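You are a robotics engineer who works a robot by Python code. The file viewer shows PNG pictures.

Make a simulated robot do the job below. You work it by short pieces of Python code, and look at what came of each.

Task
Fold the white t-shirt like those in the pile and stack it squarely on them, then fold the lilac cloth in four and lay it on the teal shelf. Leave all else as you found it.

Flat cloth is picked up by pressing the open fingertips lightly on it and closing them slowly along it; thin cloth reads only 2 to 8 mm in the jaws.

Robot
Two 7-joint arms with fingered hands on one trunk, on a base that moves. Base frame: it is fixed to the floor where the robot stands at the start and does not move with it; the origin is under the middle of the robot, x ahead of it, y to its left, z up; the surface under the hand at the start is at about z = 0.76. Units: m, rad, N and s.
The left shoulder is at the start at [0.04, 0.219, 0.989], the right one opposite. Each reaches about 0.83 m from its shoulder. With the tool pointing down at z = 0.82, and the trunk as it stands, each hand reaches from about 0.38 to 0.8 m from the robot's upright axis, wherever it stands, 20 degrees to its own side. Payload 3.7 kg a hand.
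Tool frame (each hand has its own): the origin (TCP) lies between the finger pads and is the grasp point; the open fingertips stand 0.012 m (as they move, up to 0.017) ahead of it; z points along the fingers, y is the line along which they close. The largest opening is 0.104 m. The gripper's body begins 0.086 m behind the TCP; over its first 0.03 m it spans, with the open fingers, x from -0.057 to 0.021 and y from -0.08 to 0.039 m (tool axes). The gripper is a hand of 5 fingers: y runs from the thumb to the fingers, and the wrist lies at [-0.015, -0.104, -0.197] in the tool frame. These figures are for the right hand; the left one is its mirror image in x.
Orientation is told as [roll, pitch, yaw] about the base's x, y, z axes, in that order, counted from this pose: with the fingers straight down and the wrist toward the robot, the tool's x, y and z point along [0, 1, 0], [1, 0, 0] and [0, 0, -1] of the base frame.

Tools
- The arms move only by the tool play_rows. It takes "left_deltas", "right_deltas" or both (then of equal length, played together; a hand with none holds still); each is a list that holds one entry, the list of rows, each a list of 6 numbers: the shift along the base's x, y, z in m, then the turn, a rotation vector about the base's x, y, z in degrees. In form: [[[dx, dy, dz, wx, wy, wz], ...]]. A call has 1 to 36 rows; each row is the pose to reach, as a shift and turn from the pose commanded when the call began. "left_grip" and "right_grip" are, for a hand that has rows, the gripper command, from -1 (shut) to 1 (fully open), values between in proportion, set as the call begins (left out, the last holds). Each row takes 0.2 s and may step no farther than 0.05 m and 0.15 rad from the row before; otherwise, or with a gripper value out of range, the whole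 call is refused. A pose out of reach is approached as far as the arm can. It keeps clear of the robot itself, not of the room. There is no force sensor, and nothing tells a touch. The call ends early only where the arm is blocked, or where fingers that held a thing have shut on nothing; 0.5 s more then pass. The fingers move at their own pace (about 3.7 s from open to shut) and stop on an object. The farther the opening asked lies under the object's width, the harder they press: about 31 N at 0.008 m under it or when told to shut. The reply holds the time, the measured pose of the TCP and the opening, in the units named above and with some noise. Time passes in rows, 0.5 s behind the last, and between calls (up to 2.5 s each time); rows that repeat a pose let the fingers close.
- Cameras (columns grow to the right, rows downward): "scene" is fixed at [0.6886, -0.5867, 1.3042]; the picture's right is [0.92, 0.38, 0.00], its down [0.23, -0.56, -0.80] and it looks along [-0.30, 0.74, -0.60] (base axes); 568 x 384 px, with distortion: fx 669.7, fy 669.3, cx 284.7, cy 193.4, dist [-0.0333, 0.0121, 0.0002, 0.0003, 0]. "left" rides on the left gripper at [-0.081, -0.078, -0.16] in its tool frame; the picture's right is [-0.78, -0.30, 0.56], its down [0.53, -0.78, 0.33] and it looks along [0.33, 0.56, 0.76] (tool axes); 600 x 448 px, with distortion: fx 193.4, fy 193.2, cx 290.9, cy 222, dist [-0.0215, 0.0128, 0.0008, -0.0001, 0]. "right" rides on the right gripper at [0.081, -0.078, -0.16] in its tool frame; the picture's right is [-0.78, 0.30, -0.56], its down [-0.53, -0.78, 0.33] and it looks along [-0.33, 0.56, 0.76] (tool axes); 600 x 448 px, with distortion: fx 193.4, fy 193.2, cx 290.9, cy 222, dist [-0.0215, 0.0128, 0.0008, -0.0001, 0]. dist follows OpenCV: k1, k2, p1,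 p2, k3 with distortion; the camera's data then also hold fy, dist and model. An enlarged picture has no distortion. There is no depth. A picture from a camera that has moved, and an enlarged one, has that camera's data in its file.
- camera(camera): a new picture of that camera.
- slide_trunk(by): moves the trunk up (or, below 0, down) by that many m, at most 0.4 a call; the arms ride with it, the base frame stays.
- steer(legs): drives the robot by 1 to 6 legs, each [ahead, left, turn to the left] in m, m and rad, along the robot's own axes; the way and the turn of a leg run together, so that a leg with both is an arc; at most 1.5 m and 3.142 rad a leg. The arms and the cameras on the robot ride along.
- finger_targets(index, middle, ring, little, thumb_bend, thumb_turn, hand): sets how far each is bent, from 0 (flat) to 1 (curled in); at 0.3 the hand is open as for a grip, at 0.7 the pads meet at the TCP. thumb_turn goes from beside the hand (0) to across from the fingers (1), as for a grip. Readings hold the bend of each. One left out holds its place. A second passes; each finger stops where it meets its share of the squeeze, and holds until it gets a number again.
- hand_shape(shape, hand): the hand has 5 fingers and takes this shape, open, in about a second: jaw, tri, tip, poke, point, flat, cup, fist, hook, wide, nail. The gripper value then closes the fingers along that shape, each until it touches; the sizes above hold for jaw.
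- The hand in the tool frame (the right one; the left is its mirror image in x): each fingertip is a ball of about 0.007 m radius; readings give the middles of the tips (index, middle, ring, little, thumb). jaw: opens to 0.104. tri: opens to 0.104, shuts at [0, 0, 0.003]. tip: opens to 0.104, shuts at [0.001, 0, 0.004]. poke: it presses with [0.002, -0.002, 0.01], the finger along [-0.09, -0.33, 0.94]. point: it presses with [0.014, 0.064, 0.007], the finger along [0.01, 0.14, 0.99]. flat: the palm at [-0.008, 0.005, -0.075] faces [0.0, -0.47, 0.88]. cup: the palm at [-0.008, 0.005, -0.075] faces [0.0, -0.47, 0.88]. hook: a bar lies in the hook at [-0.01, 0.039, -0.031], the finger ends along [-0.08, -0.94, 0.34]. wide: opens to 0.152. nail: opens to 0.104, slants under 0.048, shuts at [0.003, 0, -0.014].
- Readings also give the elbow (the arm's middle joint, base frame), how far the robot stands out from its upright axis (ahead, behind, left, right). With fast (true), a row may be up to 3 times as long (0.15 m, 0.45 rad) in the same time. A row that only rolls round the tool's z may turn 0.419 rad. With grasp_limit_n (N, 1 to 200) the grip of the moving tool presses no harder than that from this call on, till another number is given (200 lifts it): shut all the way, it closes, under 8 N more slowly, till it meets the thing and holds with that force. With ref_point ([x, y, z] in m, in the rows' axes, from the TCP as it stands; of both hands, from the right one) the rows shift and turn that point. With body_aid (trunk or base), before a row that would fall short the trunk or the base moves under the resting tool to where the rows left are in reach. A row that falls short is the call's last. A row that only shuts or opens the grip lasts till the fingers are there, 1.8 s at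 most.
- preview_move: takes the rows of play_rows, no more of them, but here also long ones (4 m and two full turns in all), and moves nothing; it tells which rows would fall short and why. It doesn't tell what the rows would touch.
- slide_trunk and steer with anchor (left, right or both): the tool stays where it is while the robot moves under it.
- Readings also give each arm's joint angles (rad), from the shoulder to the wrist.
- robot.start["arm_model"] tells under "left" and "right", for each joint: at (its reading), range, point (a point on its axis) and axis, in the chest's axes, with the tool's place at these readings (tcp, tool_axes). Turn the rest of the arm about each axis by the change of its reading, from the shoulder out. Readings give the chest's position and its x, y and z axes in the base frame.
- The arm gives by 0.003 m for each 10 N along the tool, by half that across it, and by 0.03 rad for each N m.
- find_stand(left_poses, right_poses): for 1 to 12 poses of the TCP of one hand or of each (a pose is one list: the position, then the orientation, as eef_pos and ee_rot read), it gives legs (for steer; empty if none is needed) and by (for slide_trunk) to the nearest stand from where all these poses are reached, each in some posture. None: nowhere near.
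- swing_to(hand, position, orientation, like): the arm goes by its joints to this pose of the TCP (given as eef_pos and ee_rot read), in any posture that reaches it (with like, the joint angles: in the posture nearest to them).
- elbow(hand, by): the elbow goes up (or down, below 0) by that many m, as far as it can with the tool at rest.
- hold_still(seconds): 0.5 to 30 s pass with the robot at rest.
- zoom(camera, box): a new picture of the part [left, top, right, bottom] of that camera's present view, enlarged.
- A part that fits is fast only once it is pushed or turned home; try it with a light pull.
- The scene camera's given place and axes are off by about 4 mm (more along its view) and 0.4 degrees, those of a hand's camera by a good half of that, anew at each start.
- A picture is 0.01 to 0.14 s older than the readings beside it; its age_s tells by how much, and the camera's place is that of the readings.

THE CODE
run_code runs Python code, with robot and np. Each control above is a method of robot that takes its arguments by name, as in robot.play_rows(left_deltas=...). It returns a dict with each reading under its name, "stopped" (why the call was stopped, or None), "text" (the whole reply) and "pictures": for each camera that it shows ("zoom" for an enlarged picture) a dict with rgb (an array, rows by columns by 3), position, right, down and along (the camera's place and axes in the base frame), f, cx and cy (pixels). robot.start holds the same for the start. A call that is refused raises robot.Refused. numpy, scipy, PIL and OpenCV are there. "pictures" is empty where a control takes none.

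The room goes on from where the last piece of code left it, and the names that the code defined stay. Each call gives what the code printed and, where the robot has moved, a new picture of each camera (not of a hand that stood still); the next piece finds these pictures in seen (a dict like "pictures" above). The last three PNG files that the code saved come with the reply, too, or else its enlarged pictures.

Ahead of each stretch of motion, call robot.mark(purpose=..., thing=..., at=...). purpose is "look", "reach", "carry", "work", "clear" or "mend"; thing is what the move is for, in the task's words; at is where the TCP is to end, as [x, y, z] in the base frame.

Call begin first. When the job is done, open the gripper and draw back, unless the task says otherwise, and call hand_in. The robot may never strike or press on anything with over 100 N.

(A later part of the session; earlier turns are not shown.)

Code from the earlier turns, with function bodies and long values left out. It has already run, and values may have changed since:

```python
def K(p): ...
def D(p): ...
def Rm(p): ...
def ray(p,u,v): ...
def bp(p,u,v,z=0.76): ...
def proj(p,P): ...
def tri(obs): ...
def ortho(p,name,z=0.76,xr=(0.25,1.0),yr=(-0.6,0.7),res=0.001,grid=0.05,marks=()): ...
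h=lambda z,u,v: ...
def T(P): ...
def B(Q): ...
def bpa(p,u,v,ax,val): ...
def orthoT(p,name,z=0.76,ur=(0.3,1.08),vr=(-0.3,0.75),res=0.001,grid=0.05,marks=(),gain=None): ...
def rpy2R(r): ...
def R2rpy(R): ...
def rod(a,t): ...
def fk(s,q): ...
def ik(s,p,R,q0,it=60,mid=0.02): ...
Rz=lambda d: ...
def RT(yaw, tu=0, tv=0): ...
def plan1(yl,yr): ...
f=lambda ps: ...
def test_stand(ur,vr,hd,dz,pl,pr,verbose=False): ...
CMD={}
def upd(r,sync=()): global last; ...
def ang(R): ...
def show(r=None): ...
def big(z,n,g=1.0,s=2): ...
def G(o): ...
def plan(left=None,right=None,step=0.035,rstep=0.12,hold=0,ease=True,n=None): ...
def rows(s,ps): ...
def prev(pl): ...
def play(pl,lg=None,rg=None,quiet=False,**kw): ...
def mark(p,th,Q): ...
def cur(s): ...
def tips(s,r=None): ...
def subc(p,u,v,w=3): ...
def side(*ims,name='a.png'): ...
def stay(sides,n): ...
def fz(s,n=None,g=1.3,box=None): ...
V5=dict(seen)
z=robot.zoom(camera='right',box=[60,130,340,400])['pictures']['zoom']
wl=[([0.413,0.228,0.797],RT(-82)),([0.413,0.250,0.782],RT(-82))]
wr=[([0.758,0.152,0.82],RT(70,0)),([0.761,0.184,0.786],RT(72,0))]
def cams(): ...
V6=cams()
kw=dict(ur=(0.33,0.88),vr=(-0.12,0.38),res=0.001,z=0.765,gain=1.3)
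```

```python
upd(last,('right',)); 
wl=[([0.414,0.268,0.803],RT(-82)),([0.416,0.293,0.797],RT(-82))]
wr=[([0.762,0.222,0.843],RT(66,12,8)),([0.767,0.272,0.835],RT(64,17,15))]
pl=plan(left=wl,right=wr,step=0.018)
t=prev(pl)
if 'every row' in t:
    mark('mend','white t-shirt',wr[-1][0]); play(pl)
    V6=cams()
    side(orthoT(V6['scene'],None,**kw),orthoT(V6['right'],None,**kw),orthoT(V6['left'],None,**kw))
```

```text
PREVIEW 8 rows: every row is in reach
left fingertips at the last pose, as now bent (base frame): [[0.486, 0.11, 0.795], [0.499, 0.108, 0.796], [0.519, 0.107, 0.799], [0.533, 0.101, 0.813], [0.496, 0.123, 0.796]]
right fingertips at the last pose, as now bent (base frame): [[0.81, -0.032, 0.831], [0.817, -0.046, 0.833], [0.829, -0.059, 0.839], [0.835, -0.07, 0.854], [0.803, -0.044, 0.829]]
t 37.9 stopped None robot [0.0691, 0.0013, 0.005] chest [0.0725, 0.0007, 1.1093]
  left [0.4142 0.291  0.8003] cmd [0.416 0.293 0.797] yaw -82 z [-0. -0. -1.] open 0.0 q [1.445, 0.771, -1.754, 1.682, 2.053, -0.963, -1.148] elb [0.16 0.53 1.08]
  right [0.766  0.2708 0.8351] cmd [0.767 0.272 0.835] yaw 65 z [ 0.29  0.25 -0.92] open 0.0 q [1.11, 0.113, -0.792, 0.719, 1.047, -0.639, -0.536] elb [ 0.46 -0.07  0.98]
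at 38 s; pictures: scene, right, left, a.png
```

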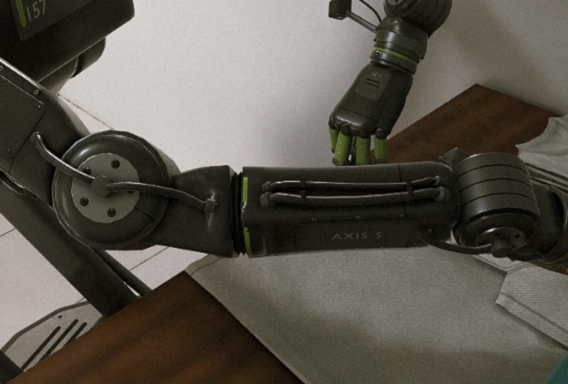

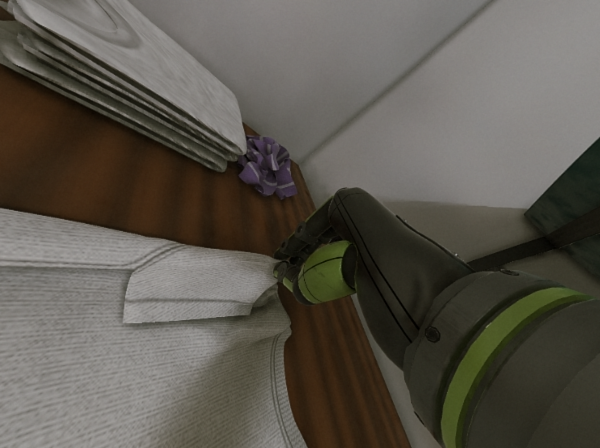

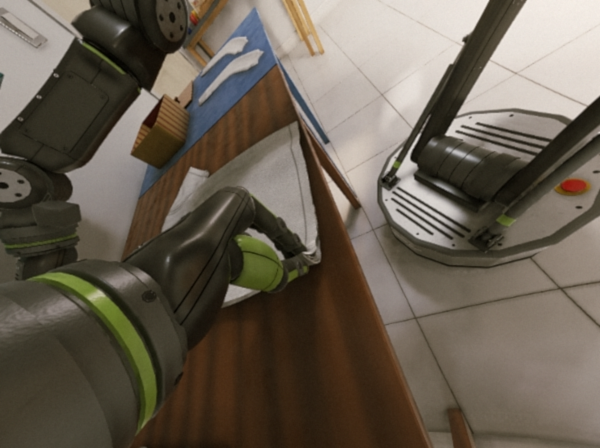

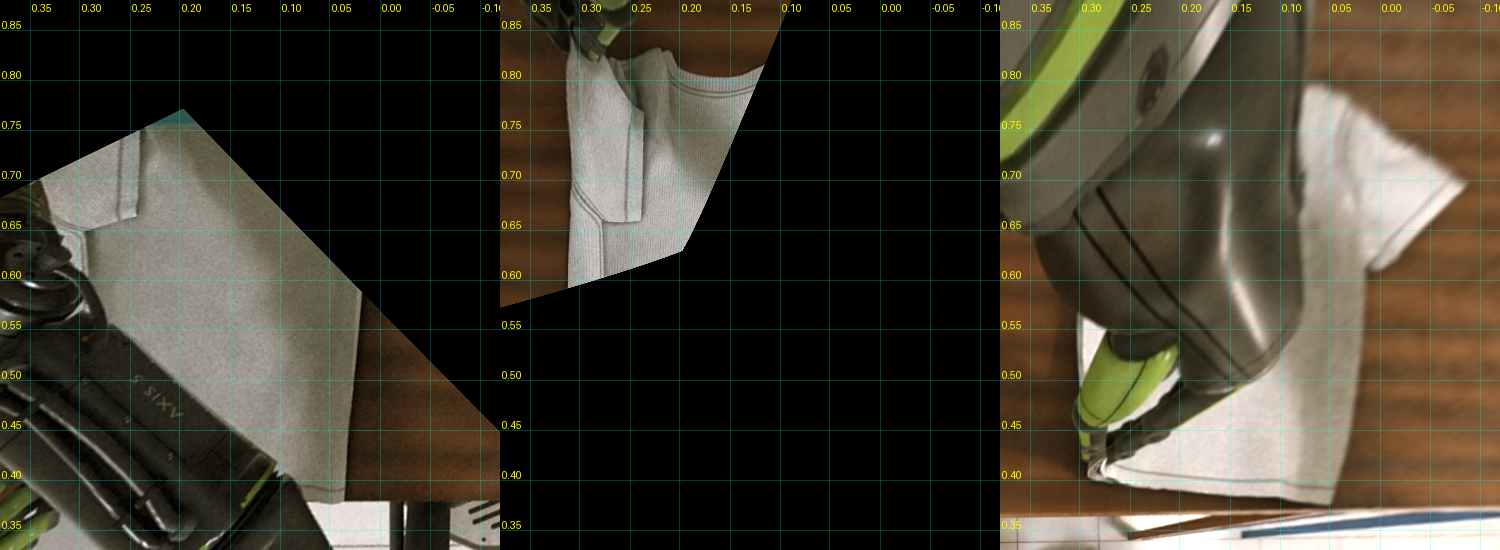

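```python
wl=[([0.416,0.288,0.798],RT(-82)),([0.416,0.278,0.793],RT(-82)),([0.416,0.270,0.787],RT(-82)),([0.416,0.266,0.779],RT(-82))]
wr=[([0.766,0.248,0.846],RT(66,16,8)),([0.764,0.214,0.836],RT(68,15,3)),([0.762,0.192,0.812],RT(70,14,2)),([0.761,0.186,0.787],RT(72,14,2))]
pl=plan(left=wl,right=wr,step=0.014)
t=prev(pl)
if 'every row' in t:
    mark('work','white t-shirt',wr[-1][0]); play(pl)
    V6=cams()
    side(orthoT(V6['scene'],None,**kw),orthoT(V6['right'],None,**kw),orthoT(V6['left'],None,**kw))
    side(fz('left'),fz('right',g=1.6,box=[140,190,340,390]),name='b.png')
```

```text
PREVIEW 10 rows: every row is in reach
left fingertips at the last pose, as now bent (base frame): [[0.476, 0.085, 0.777], [0.489, 0.083, 0.778], [0.509, 0.082, 0.781], [0.523, 0.076, 0.795], [0.485, 0.098, 0.778]]
right fingertips at the last pose, as now bent (base frame): [[0.771, -0.11, 0.782], [0.78, -0.123, 0.786], [0.794, -0.133, 0.793], [0.803, -0.14, 0.809], [0.766, -0.123, 0.784]]
t 40.3 stopped None robot [0.0691, 0.0013, 0.005] chest [0.0723, 0.0003, 1.1091]
  left [0.414  0.2634 0.7825] cmd [0.416 0.266 0.779] yaw -82 z [-0. -0. -1.] open 0.0 q [1.428, 0.717, -1.792, 1.702, 2.011, -0.887, -1.093] elb [0.18 0.52 1.07]
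  right [0.76   0.1835 0.7872] cmd [0.761 0.186 0.787] yaw 72 z [ 0.24  0.03 -0.97] open 0.0 q [1.075, 0.25, -0.841, 0.812, 1.063, -0.866, -0.663] elb [ 0.47 -0.12  0.97]
at 40 s; pictures: scene, right, left, a.png, b.png
```

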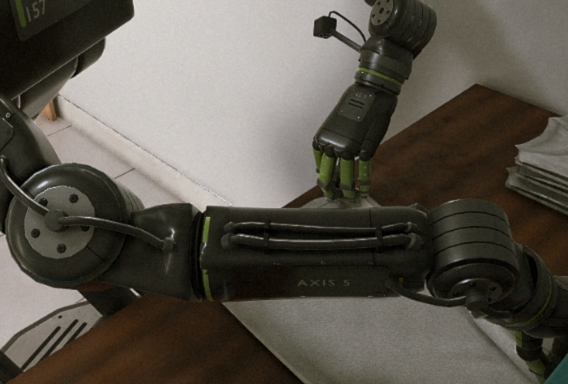

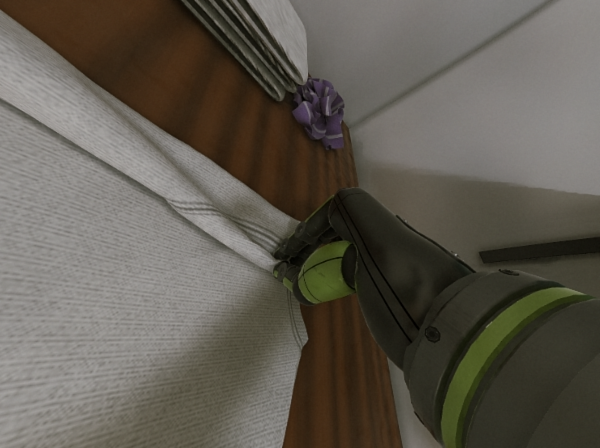

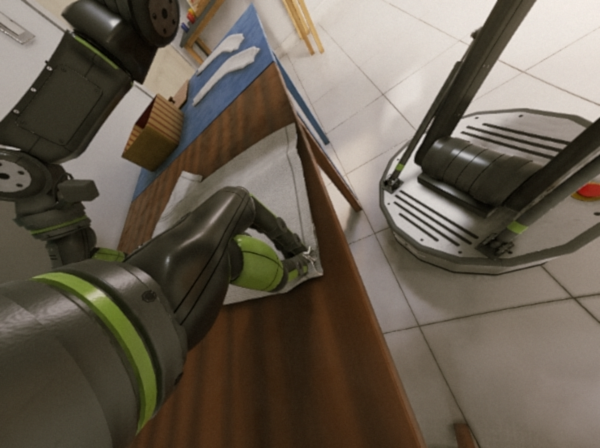

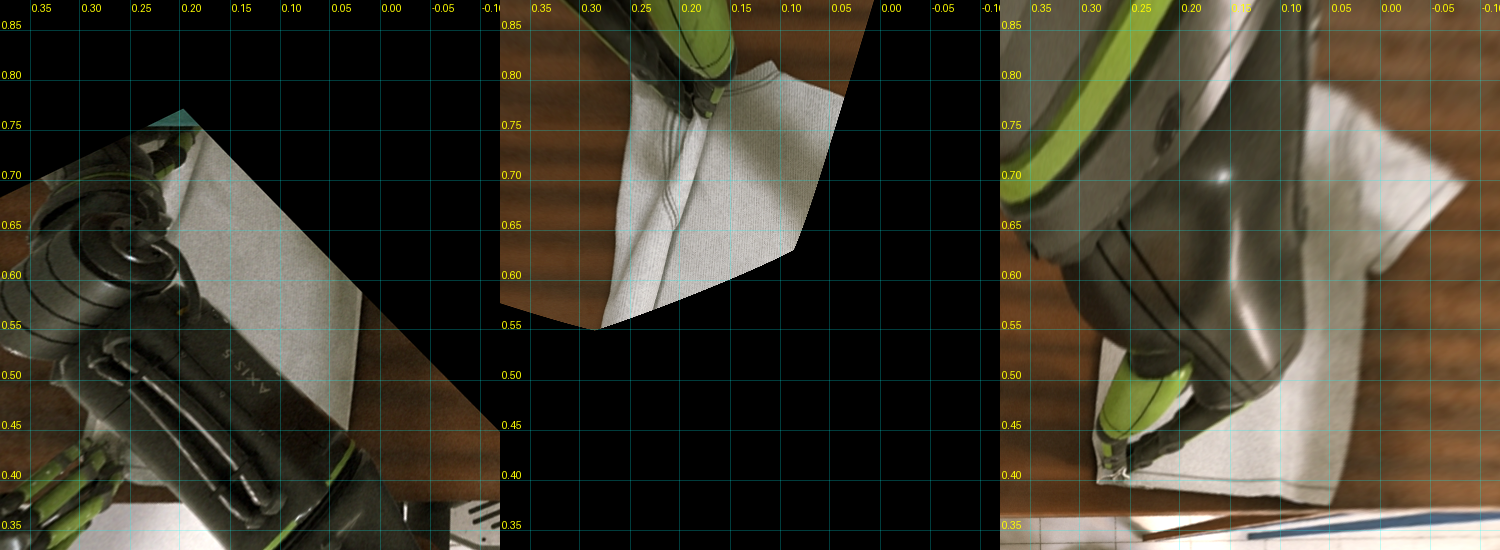

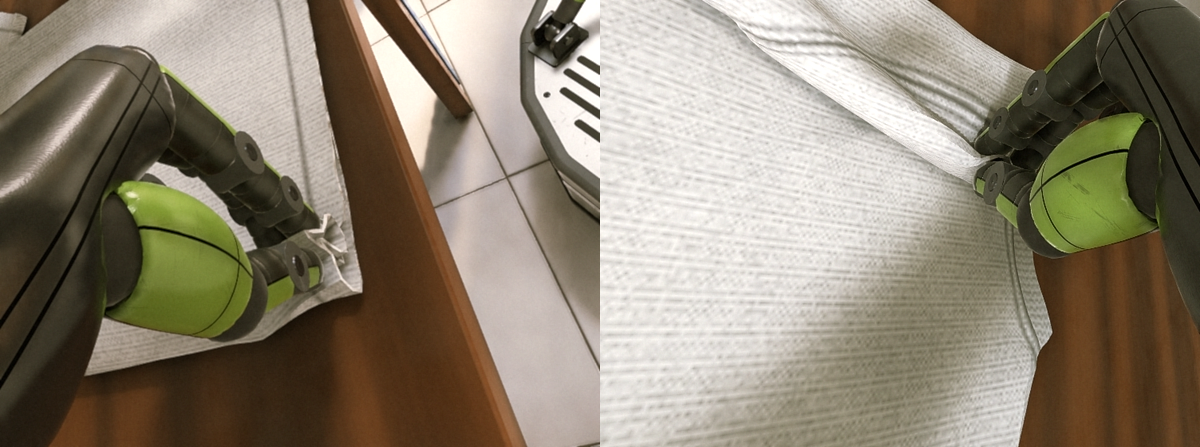

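```python
def cat(*pls):
    return {s:sum((p[s] for p in pls),[]) for s in pls[0]}
def chain(*specs):
    keep=dict(CMD); out=[]
    for sp in specs:
        p=plan(**sp); out.append(p)
        for s in p: CMD[s]=p[s][-1]
    CMD.update(keep); return cat(*out)
pl=chain(dict(left=[([0.415,0.252,0.780],None)],right=[([0.757,0.174,0.789],None)],n=6,ease=False),
         dict(left=[([0.415,0.245,0.82],None),([0.41,0.12,0.86],RT(-82))],right=[([0.755,0.165,0.83],None),([0.72,-0.02,0.87],RT(70,5))],step=0.03))
mark('clear','white t-shirt',[0.72,-0.02,0.87]); play(pl,lg=G(0.036),rg=G(0.036))
V7=cams()
side(orthoT(V7['scene'],None,**kw),orthoT(V7['right'],None,**kw),orthoT(V7['left'],None,**kw))
```

```text
t 44.5 stopped None robot [0.0691, 0.0013, 0.005] chest [0.0717, -0.0014, 1.1085]
  left [0.4084 0.1163 0.8631] cmd [0.41 0.12 0.86] yaw -82 z [-0. -0. -1.] open 0.036 q [1.649, 0.429, -1.82, 1.883, 1.904, -0.756, -0.548] elb [0.25 0.46 1.13]
  right [ 0.7186 -0.0225  0.8703] cmd [ 0.72 -0.02  0.87] yaw 70 z [ 0.09  0.   -1.  ] open 0.0357 q [0.976, 0.819, -0.712, 1.377, 1.365, -1.227, -0.56] elb [ 0.45 -0.29  1.  ]
at 45 s; pictures: scene, right, left, a.png
```

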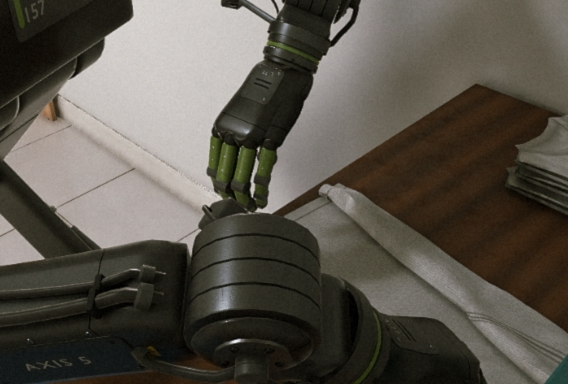

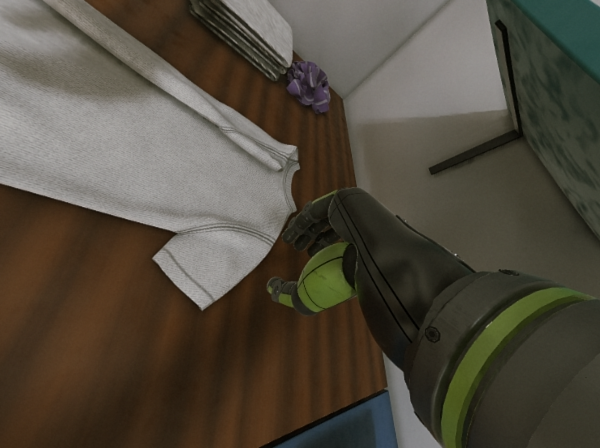

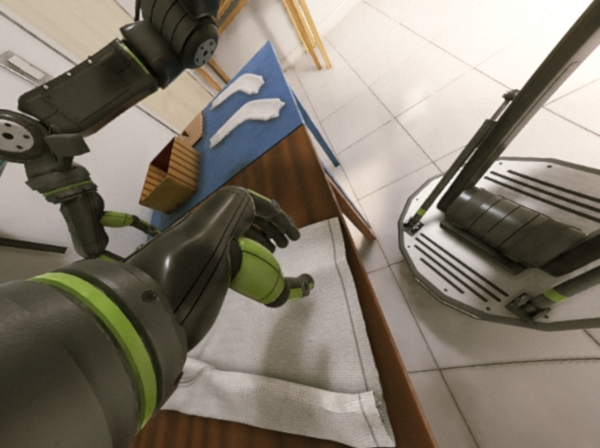

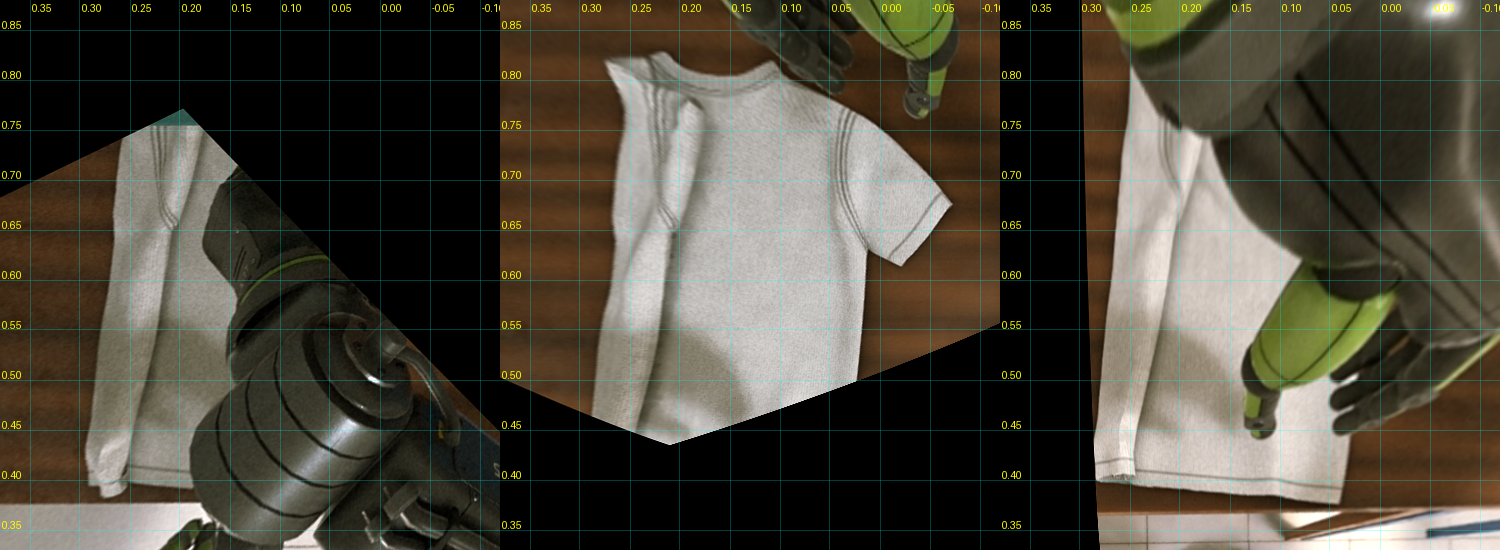

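```python
zA=robot.zoom(camera='right',box=[130,80,330,230])['pictures']['zoom']; big(zA,'b.png',1.5)
zB=robot.zoom(camera='left',box=[300,360,420,448])['pictures']['zoom']; big(zB,'c.png',1.2)
kw2=dict(ur=(0.35,0.86),vr=(-0.1,0.33),res=0.0007,z=0.763,gain=1.3,grid=0.025)
side(orthoT(V7['right'],None,**kw2),orthoT(V7['left'],None,**kw2))
```

```text
at 45 s; pictures: b.png, c.png, a.png
```

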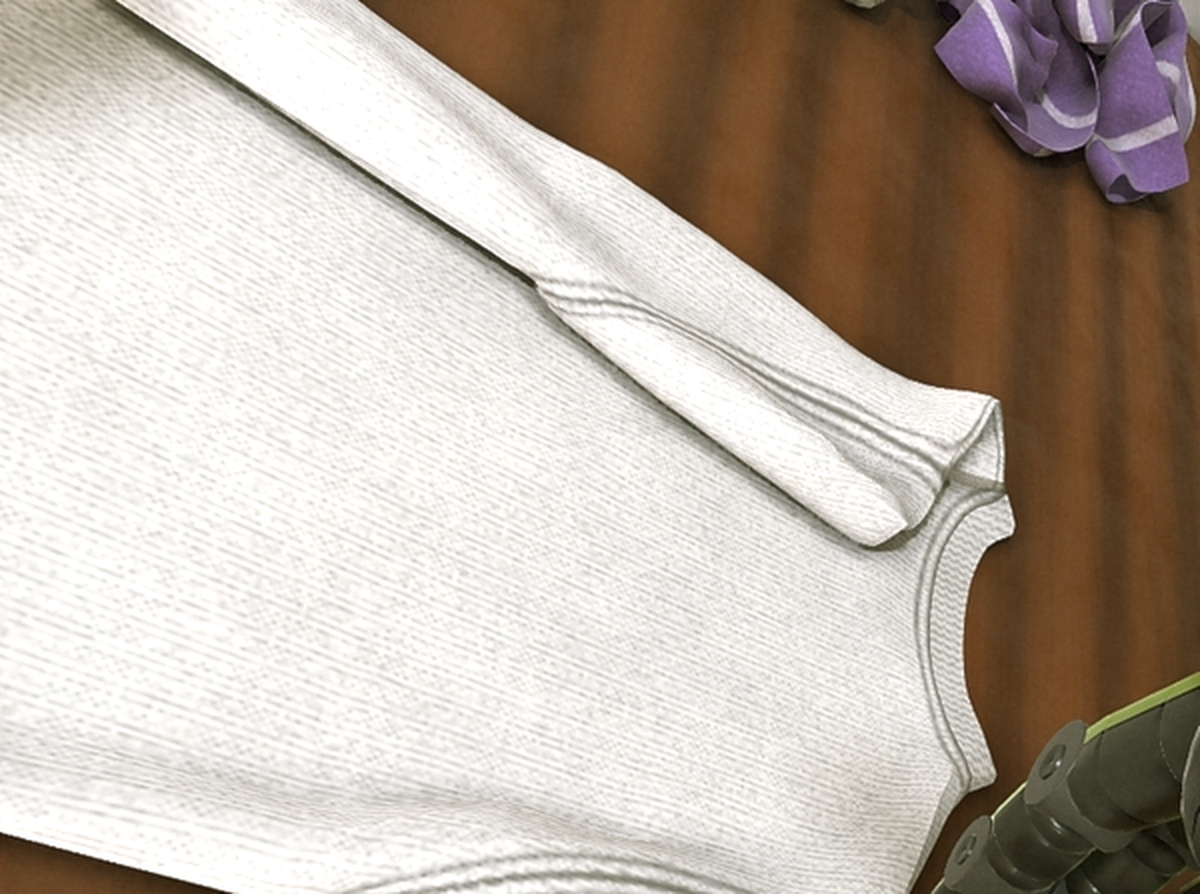

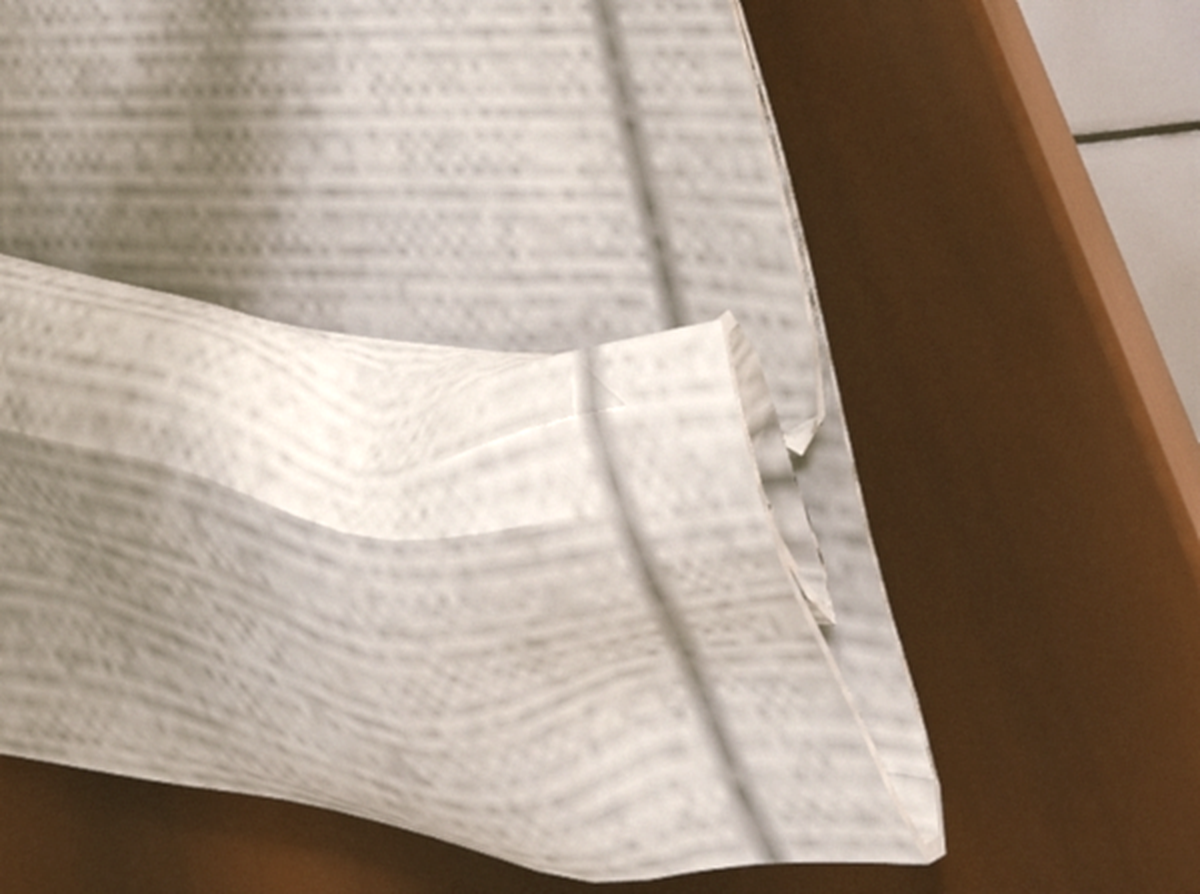

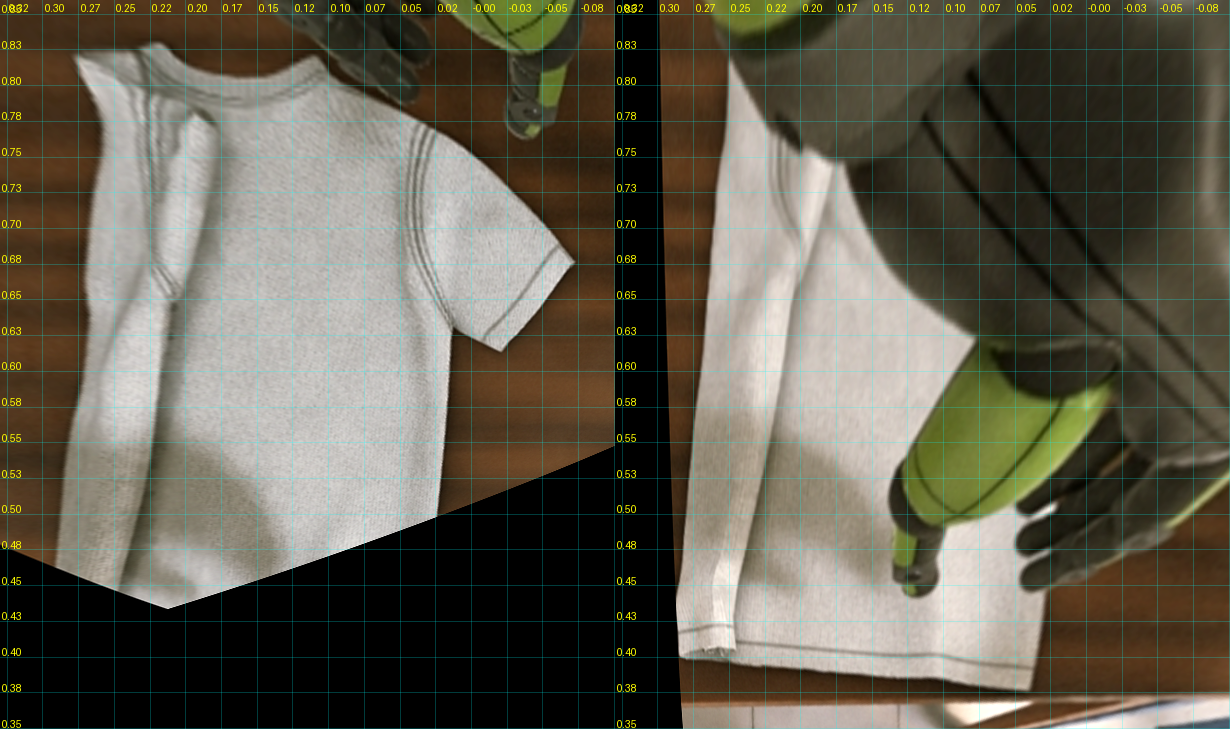

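```python
upd(last,('left','right'))
F0=np.array([0.39,0.111]); an=np.radians(5.3); Aa=np.array([np.cos(an),-np.sin(an)]); Bb=np.array([np.sin(an),np.cos(an)])
def SP(a,b,z): p=F0+a*Aa+b*Bb; return [p[0],p[1],z]
pl=chain(dict(left=[(SP(0.014,-0.045,0.81),RT(-90)),(SP(0.014,-0.047,0.785),RT(-90))],right=[(SP(0.322,-0.11,0.815),RT(70)),(SP(0.322,-0.11,0.785),RT(70))],step=0.025),
         dict(left=[(SP(0.014,-0.047,0.769),None)],right=[(SP(0.322,-0.11,0.769),None)],n=2,ease=False))
mark('reach','white t-shirt',SP(0.322,-0.11,0.769)); play(pl,lg=G(0.031),rg=G(0.036))
for s in ('left','right'): print(s,tips(s))
side(fz('left'),fz('right',g=1.6))
```

```text
t 46.6 stopped None robot [0.0691, 0.0013, 0.005] chest [0.0703, -0.0011, 1.1091]
  left [0.3999 0.0624 0.7714] cmd [0.3996 0.0629 0.769 ] yaw -90 z [ 0.  0. -1.] open 0.0311 q [1.461, 0.237, -1.904, 1.738, 1.78, -0.668, -0.635] elb [0.29 0.41 1.07]
  right [ 0.7012 -0.0271  0.7737] cmd [ 0.7005 -0.0283  0.769 ] yaw 70 z [ 0.01  0.01 -1.  ] open 0.0357 q [0.813, 0.78, -0.719, 1.283, 1.381, -1.108, -0.651] elb [ 0.43 -0.29  0.96]
left [[0.3943 0.0404 0.7666]
 [0.4111 0.0402 0.7678]
 [0.427  0.0397 0.7702]
 [0.4433 0.0378 0.7835]
 [0.3992 0.0866 0.7683]]
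right [[ 0.7054 -0.0026  0.7696]
 [ 0.7203 -0.0074  0.7693]
 [ 0.735  -0.013   0.7728]
 [ 0.7514 -0.0171  0.7864]
 [ 0.6924 -0.0514  0.7704]]
at 47 s; pictures: scene, right, left, a.png
```

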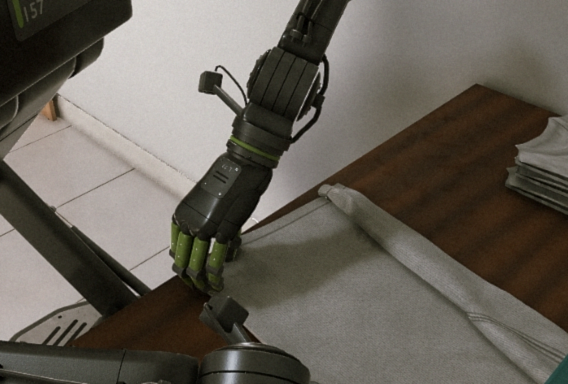

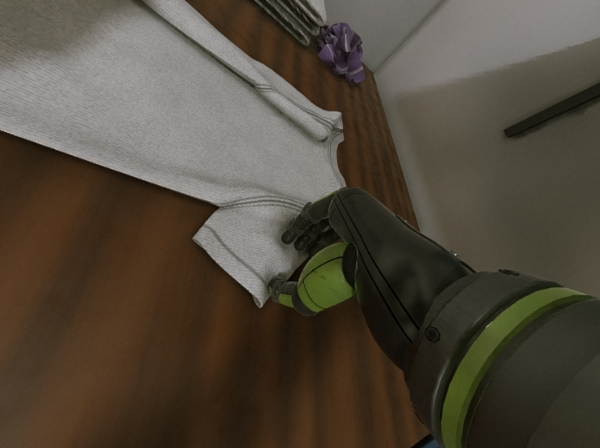

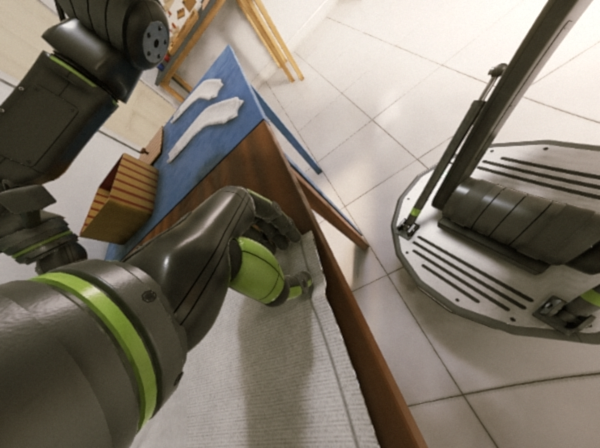

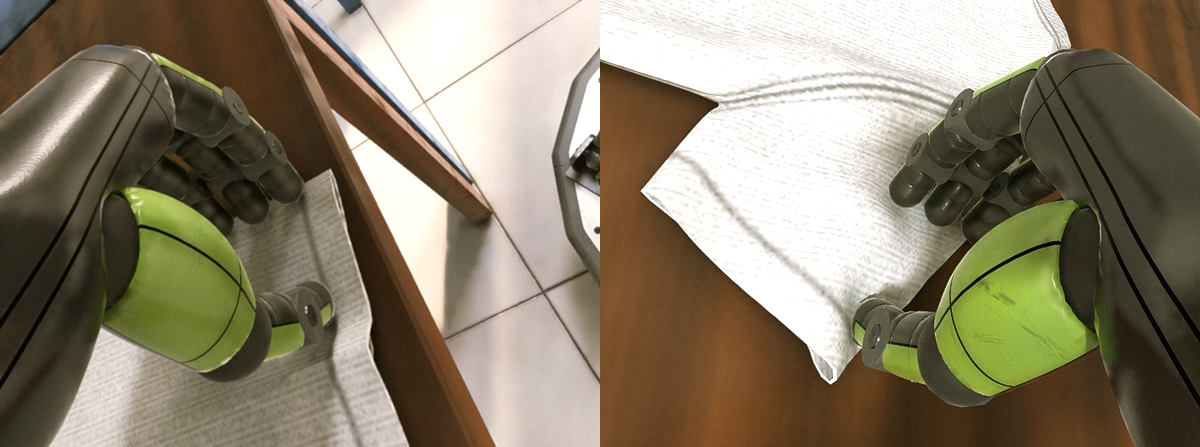

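```python
pl=plan(left=[(SP(0.014,-0.035,0.769),None)],right=[(SP(0.325,-0.096,0.7695),None)],n=6,ease=False,hold=3)
mark('work','white t-shirt',SP(0.325,-0.096,0.7695)); play(pl,lg=-1,rg=-1)
for s in ('left','right'): print(s,last[s+'_bend'],tips(s))
side(fz('left'),fz('right',g=1.4))
```

```text
t 49.1 stopped None robot [0.0691, 0.0013, 0.005] chest [0.07, -0.001, 1.109]
  left [0.4019 0.074  0.772 ] cmd [0.4007 0.0749 0.769 ] yaw -90 z [ 0.  0. -1.] open 0.0 q [1.456, 0.269, -1.894, 1.74, 1.794, -0.684, -0.672] elb [0.28 0.42 1.07]
  right [ 0.7051 -0.0128  0.7743] cmd [ 0.7047 -0.0146  0.7695] yaw 70 z [ 0.  0. -1.] open 0.0 q [0.841, 0.738, -0.733, 1.248, 1.363, -1.115, -0.646] elb [ 0.44 -0.28  0.96]
left [0.69, 0.71, 0.72, 0.72, 0.7, 1.0] [[0.3946 0.0708 0.7685]
 [0.4121 0.0732 0.7685]
 [0.4299 0.0742 0.7724]
 [0.445  0.0723 0.7836]
 [0.4005 0.0841 0.7682]]
right [0.68, 0.71, 0.72, 0.72, 0.7, 1.0] [[ 0.7003 -0.0063  0.7692]
 [ 0.7179 -0.013   0.7699]
 [ 0.73   -0.0222  0.7741]
 [ 0.7458 -0.0263  0.7857]
 [ 0.7042 -0.0193  0.7707]]
at 49 s; pictures: scene, right, left, a.png
```

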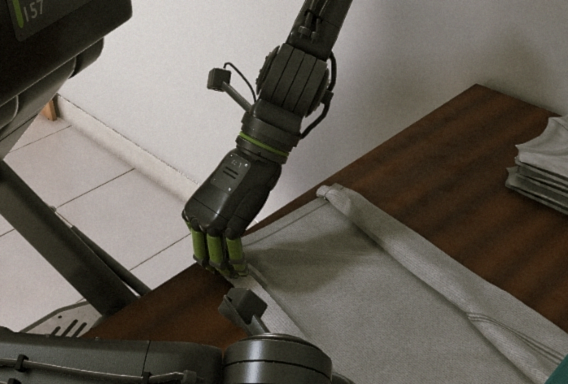

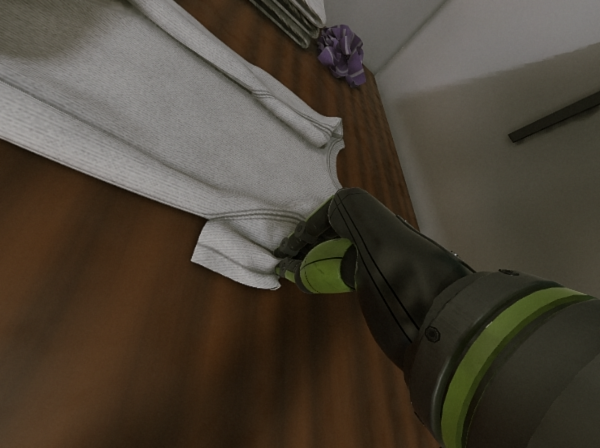

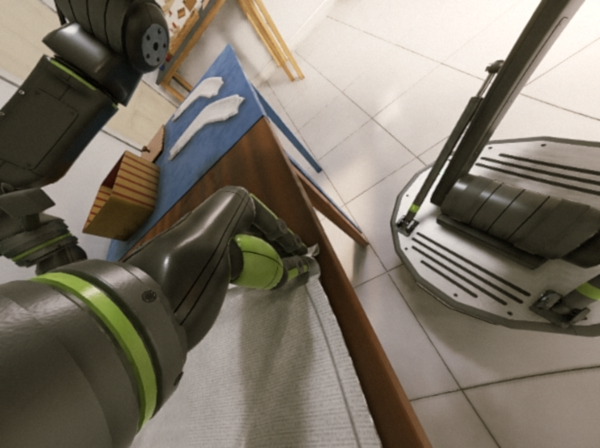

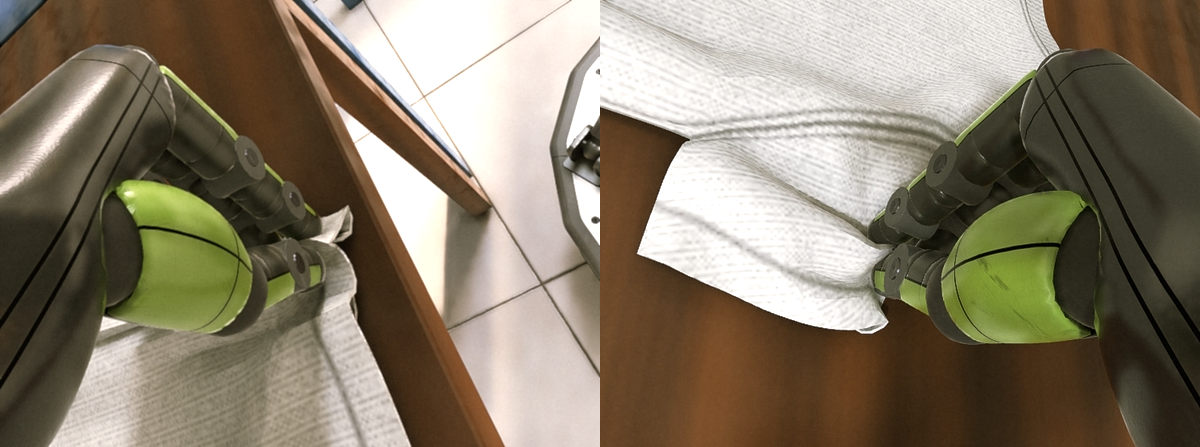

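```python
wl=[];wr=[]
for t_ in (35,70,105,135,160):
    c_,s_=np.cos(np.radians(t_)),np.sin(np.radians(t_))
    rn=0.035-0.016*t_/180; rf=0.096-0.018*t_/180
    wl.append((SP(0.014,-rn*c_,0.772+0.026*s_+0.008*t_/180),None)); wr.append((SP(0.325,-rf*c_,0.773+0.08*s_+0.004*t_/180),RT(70+10*t_/180,6*t_/180)))
pl=plan(left=wl,right=wr,step=0.018)
t=prev(pl)
if 'every row' in t:
    mark('work','white t-shirt',wr[-1][0]); play(pl)
    V6=cams()
    tl_=[SP(a,b,0) for a in (0,0.1,0.2,0.3,0.4) for b in (0,0.174)]
    side(*[orthoT(V6[c],None,marks=tl_,**kw) for c in ('scene','right','left')])
    side(fz('left'),fz('right',g=1.6,box=[100,170,340,430]),name='b.png')
```

```text
PREVIEW 15 rows: every row is in reach
left fingertips at the last pose, as now bent (base frame): [[0.417, -0.033, 0.784], [0.434, -0.037, 0.784], [0.45, -0.042, 0.788], [0.464, -0.05, 0.8], [0.428, -0.022, 0.784]]
right fingertips at the last pose, as now bent (base frame): [[0.724, -0.119, 0.798], [0.739, -0.129, 0.801], [0.749, -0.141, 0.806], [0.763, -0.147, 0.82], [0.724, -0.133, 0.8]]
t 52.9 stopped None robot [0.0691, 0.0013, 0.005] chest [0.0724, -0.0005, 1.108]
  left [0.406  0.1305 0.7881] cmd [0.4057 0.1291 0.788 ] yaw -90 z [-0.  0. -1.] open 0.0 q [1.475, 0.419, -1.85, 1.773, 1.888, -0.771, -0.819] elb [0.25 0.46 1.07]
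  right [0.7209 0.1566 0.8042] cmd [0.7206 0.1558 0.8039] yaw 79 z [ 0.09 -0.01 -1.  ] open 0.0 q [1.091, 0.332, -0.841, 0.93, 1.199, -1.108, -0.693] elb [ 0.47 -0.14  0.98]
at 53 s; pictures: scene, right, left, a.png, b.png
```

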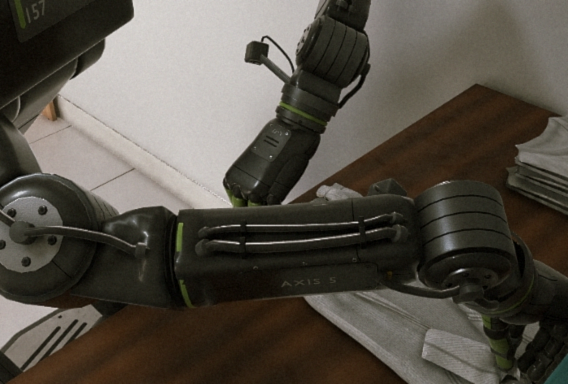

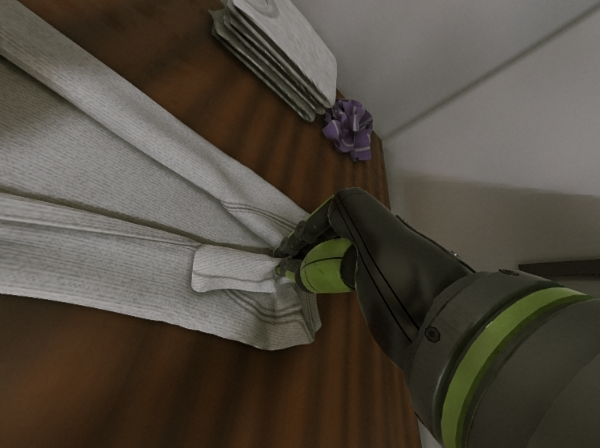

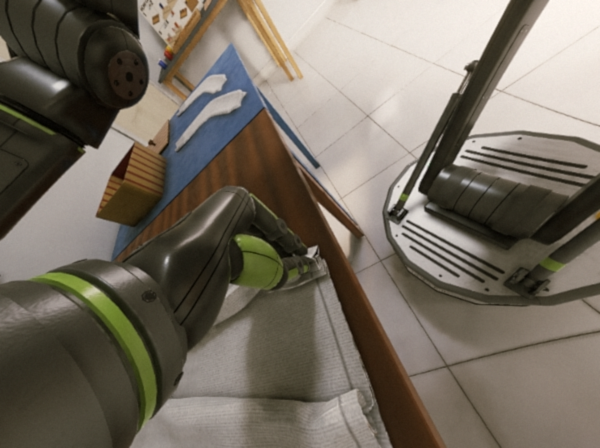

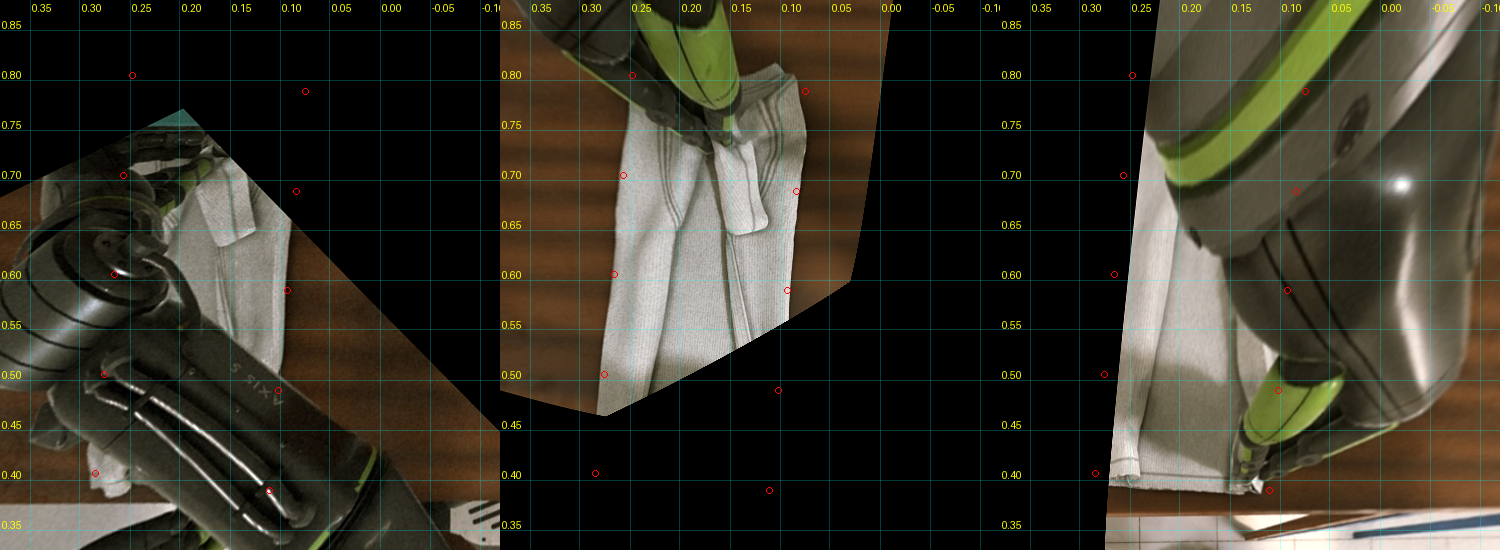

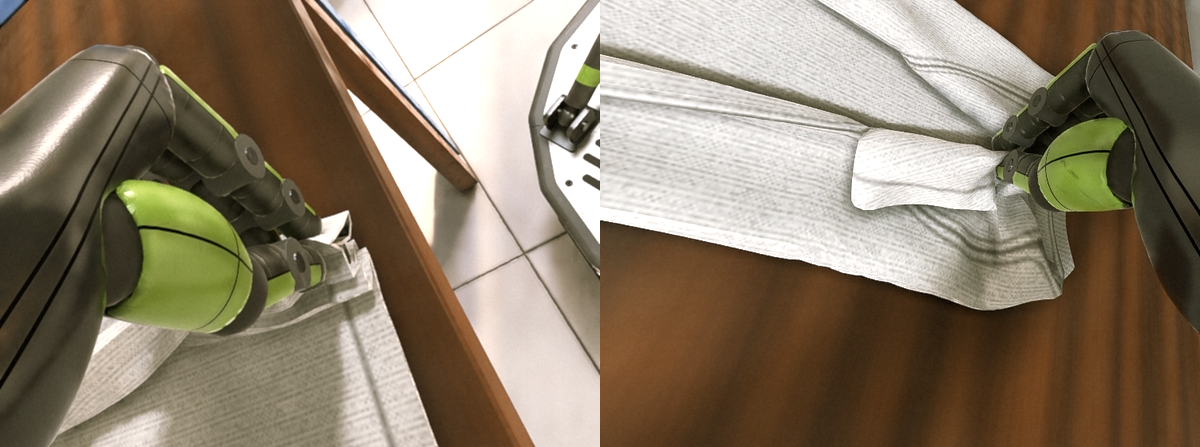

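```python
mark('work','white t-shirt',SP(0.325,0.08,0.786))
play(plan(left=[(SP(0.014,0.018,0.781),None)],right=[(SP(0.325,0.08,0.786),None)],n=2,ease=False),quiet=True)
pl=chain(dict(left=[(SP(0.014,0.031,0.783),None)],right=[(SP(0.325,0.093,0.789),None)],n=6,ease=False),
         dict(left=[(SP(0.014,0.04,0.82),None),([0.47,0.25,0.90],RT(-55))],right=[(SP(0.325,0.10,0.83),None),([0.66,0.06,0.91],RT(55,8))],step=0.03))
mark('clear','white t-shirt',[0.66,0.06,0.91]); play(pl,lg=G(0.04),rg=G(0.04))
V8=cams()
side(*[orthoT(V8[c],None,marks=tl_,**kw) for c in ('scene','right','left')])
```

```text
t 57.4 stopped None robot [0.0691, 0.0013, 0.005] chest [0.0719, -0.0005, 1.108]
  left [0.4701 0.2508 0.8997] cmd [0.47 0.25 0.9 ] yaw -55 z [-0.  0. -1.] open 0.0409 q [1.742, 0.686, -1.829, 1.787, 1.894, -0.784, -0.375] elb [0.18 0.51 1.15]
  right [0.6602 0.0601 0.9102] cmd [0.66 0.06 0.91] yaw 55 z [ 0.14 -0.01 -0.99] open 0.0409 q [1.0, 0.754, -0.789, 1.766, 0.974, -1.288, 0.148] elb [ 0.46 -0.27  0.99]
at 57 s; pictures: scene, right, left, a.png
```

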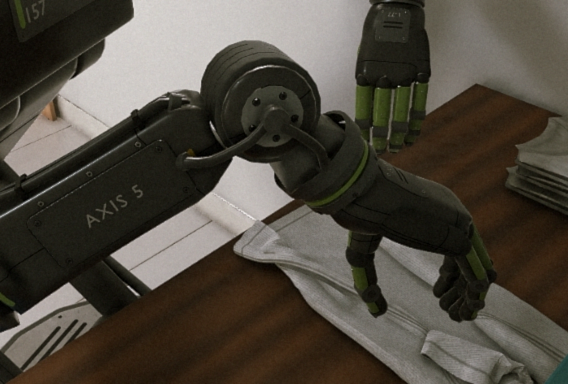

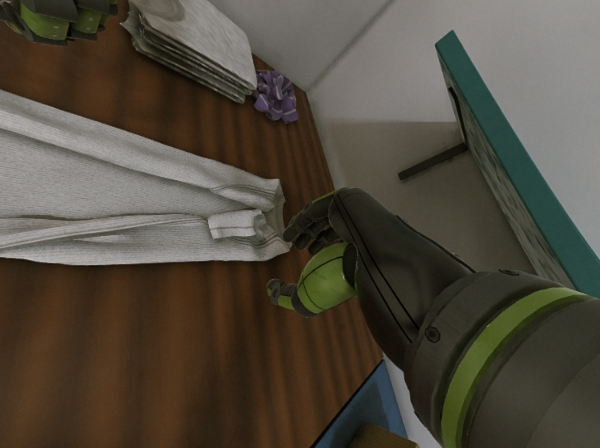

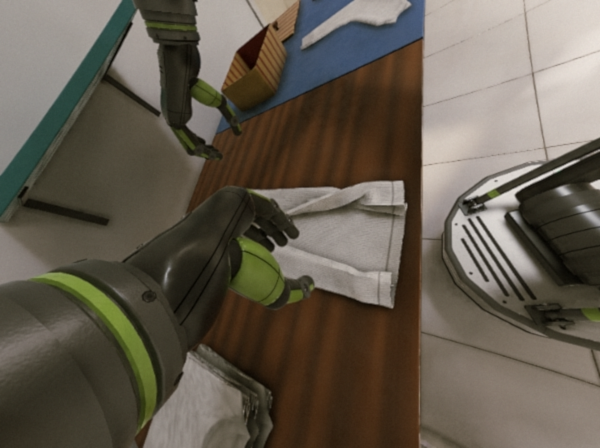

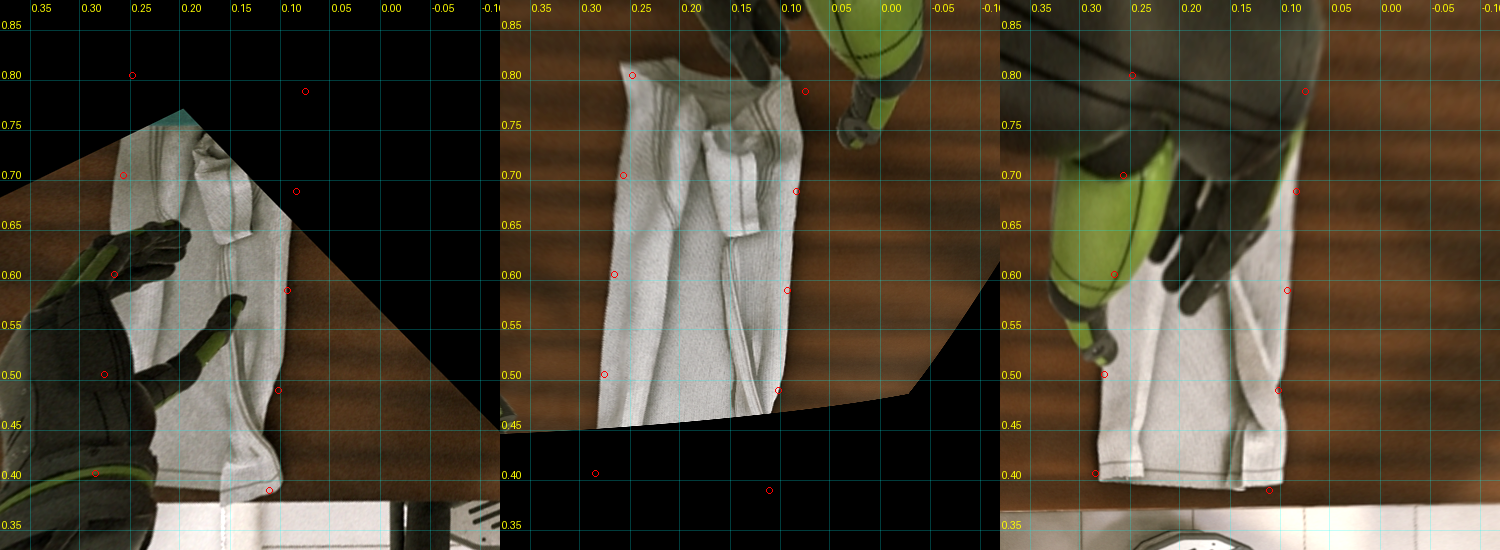

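```python
zA=robot.zoom(camera='right',box=[190,160,310,280])['pictures']['zoom']; big(zA,'a.png',1.6)
zB=robot.zoom(camera='scene',box=[215,190,335,290])['pictures']['zoom']; big(zB,'b.png',1.5)
zC=robot.zoom(camera='left',box=[300,165,420,320])['pictures']['zoom']; big(zC,'c.png',1.3)
```

```text
at 57 s; pictures: a.png, b.png, c.png
```

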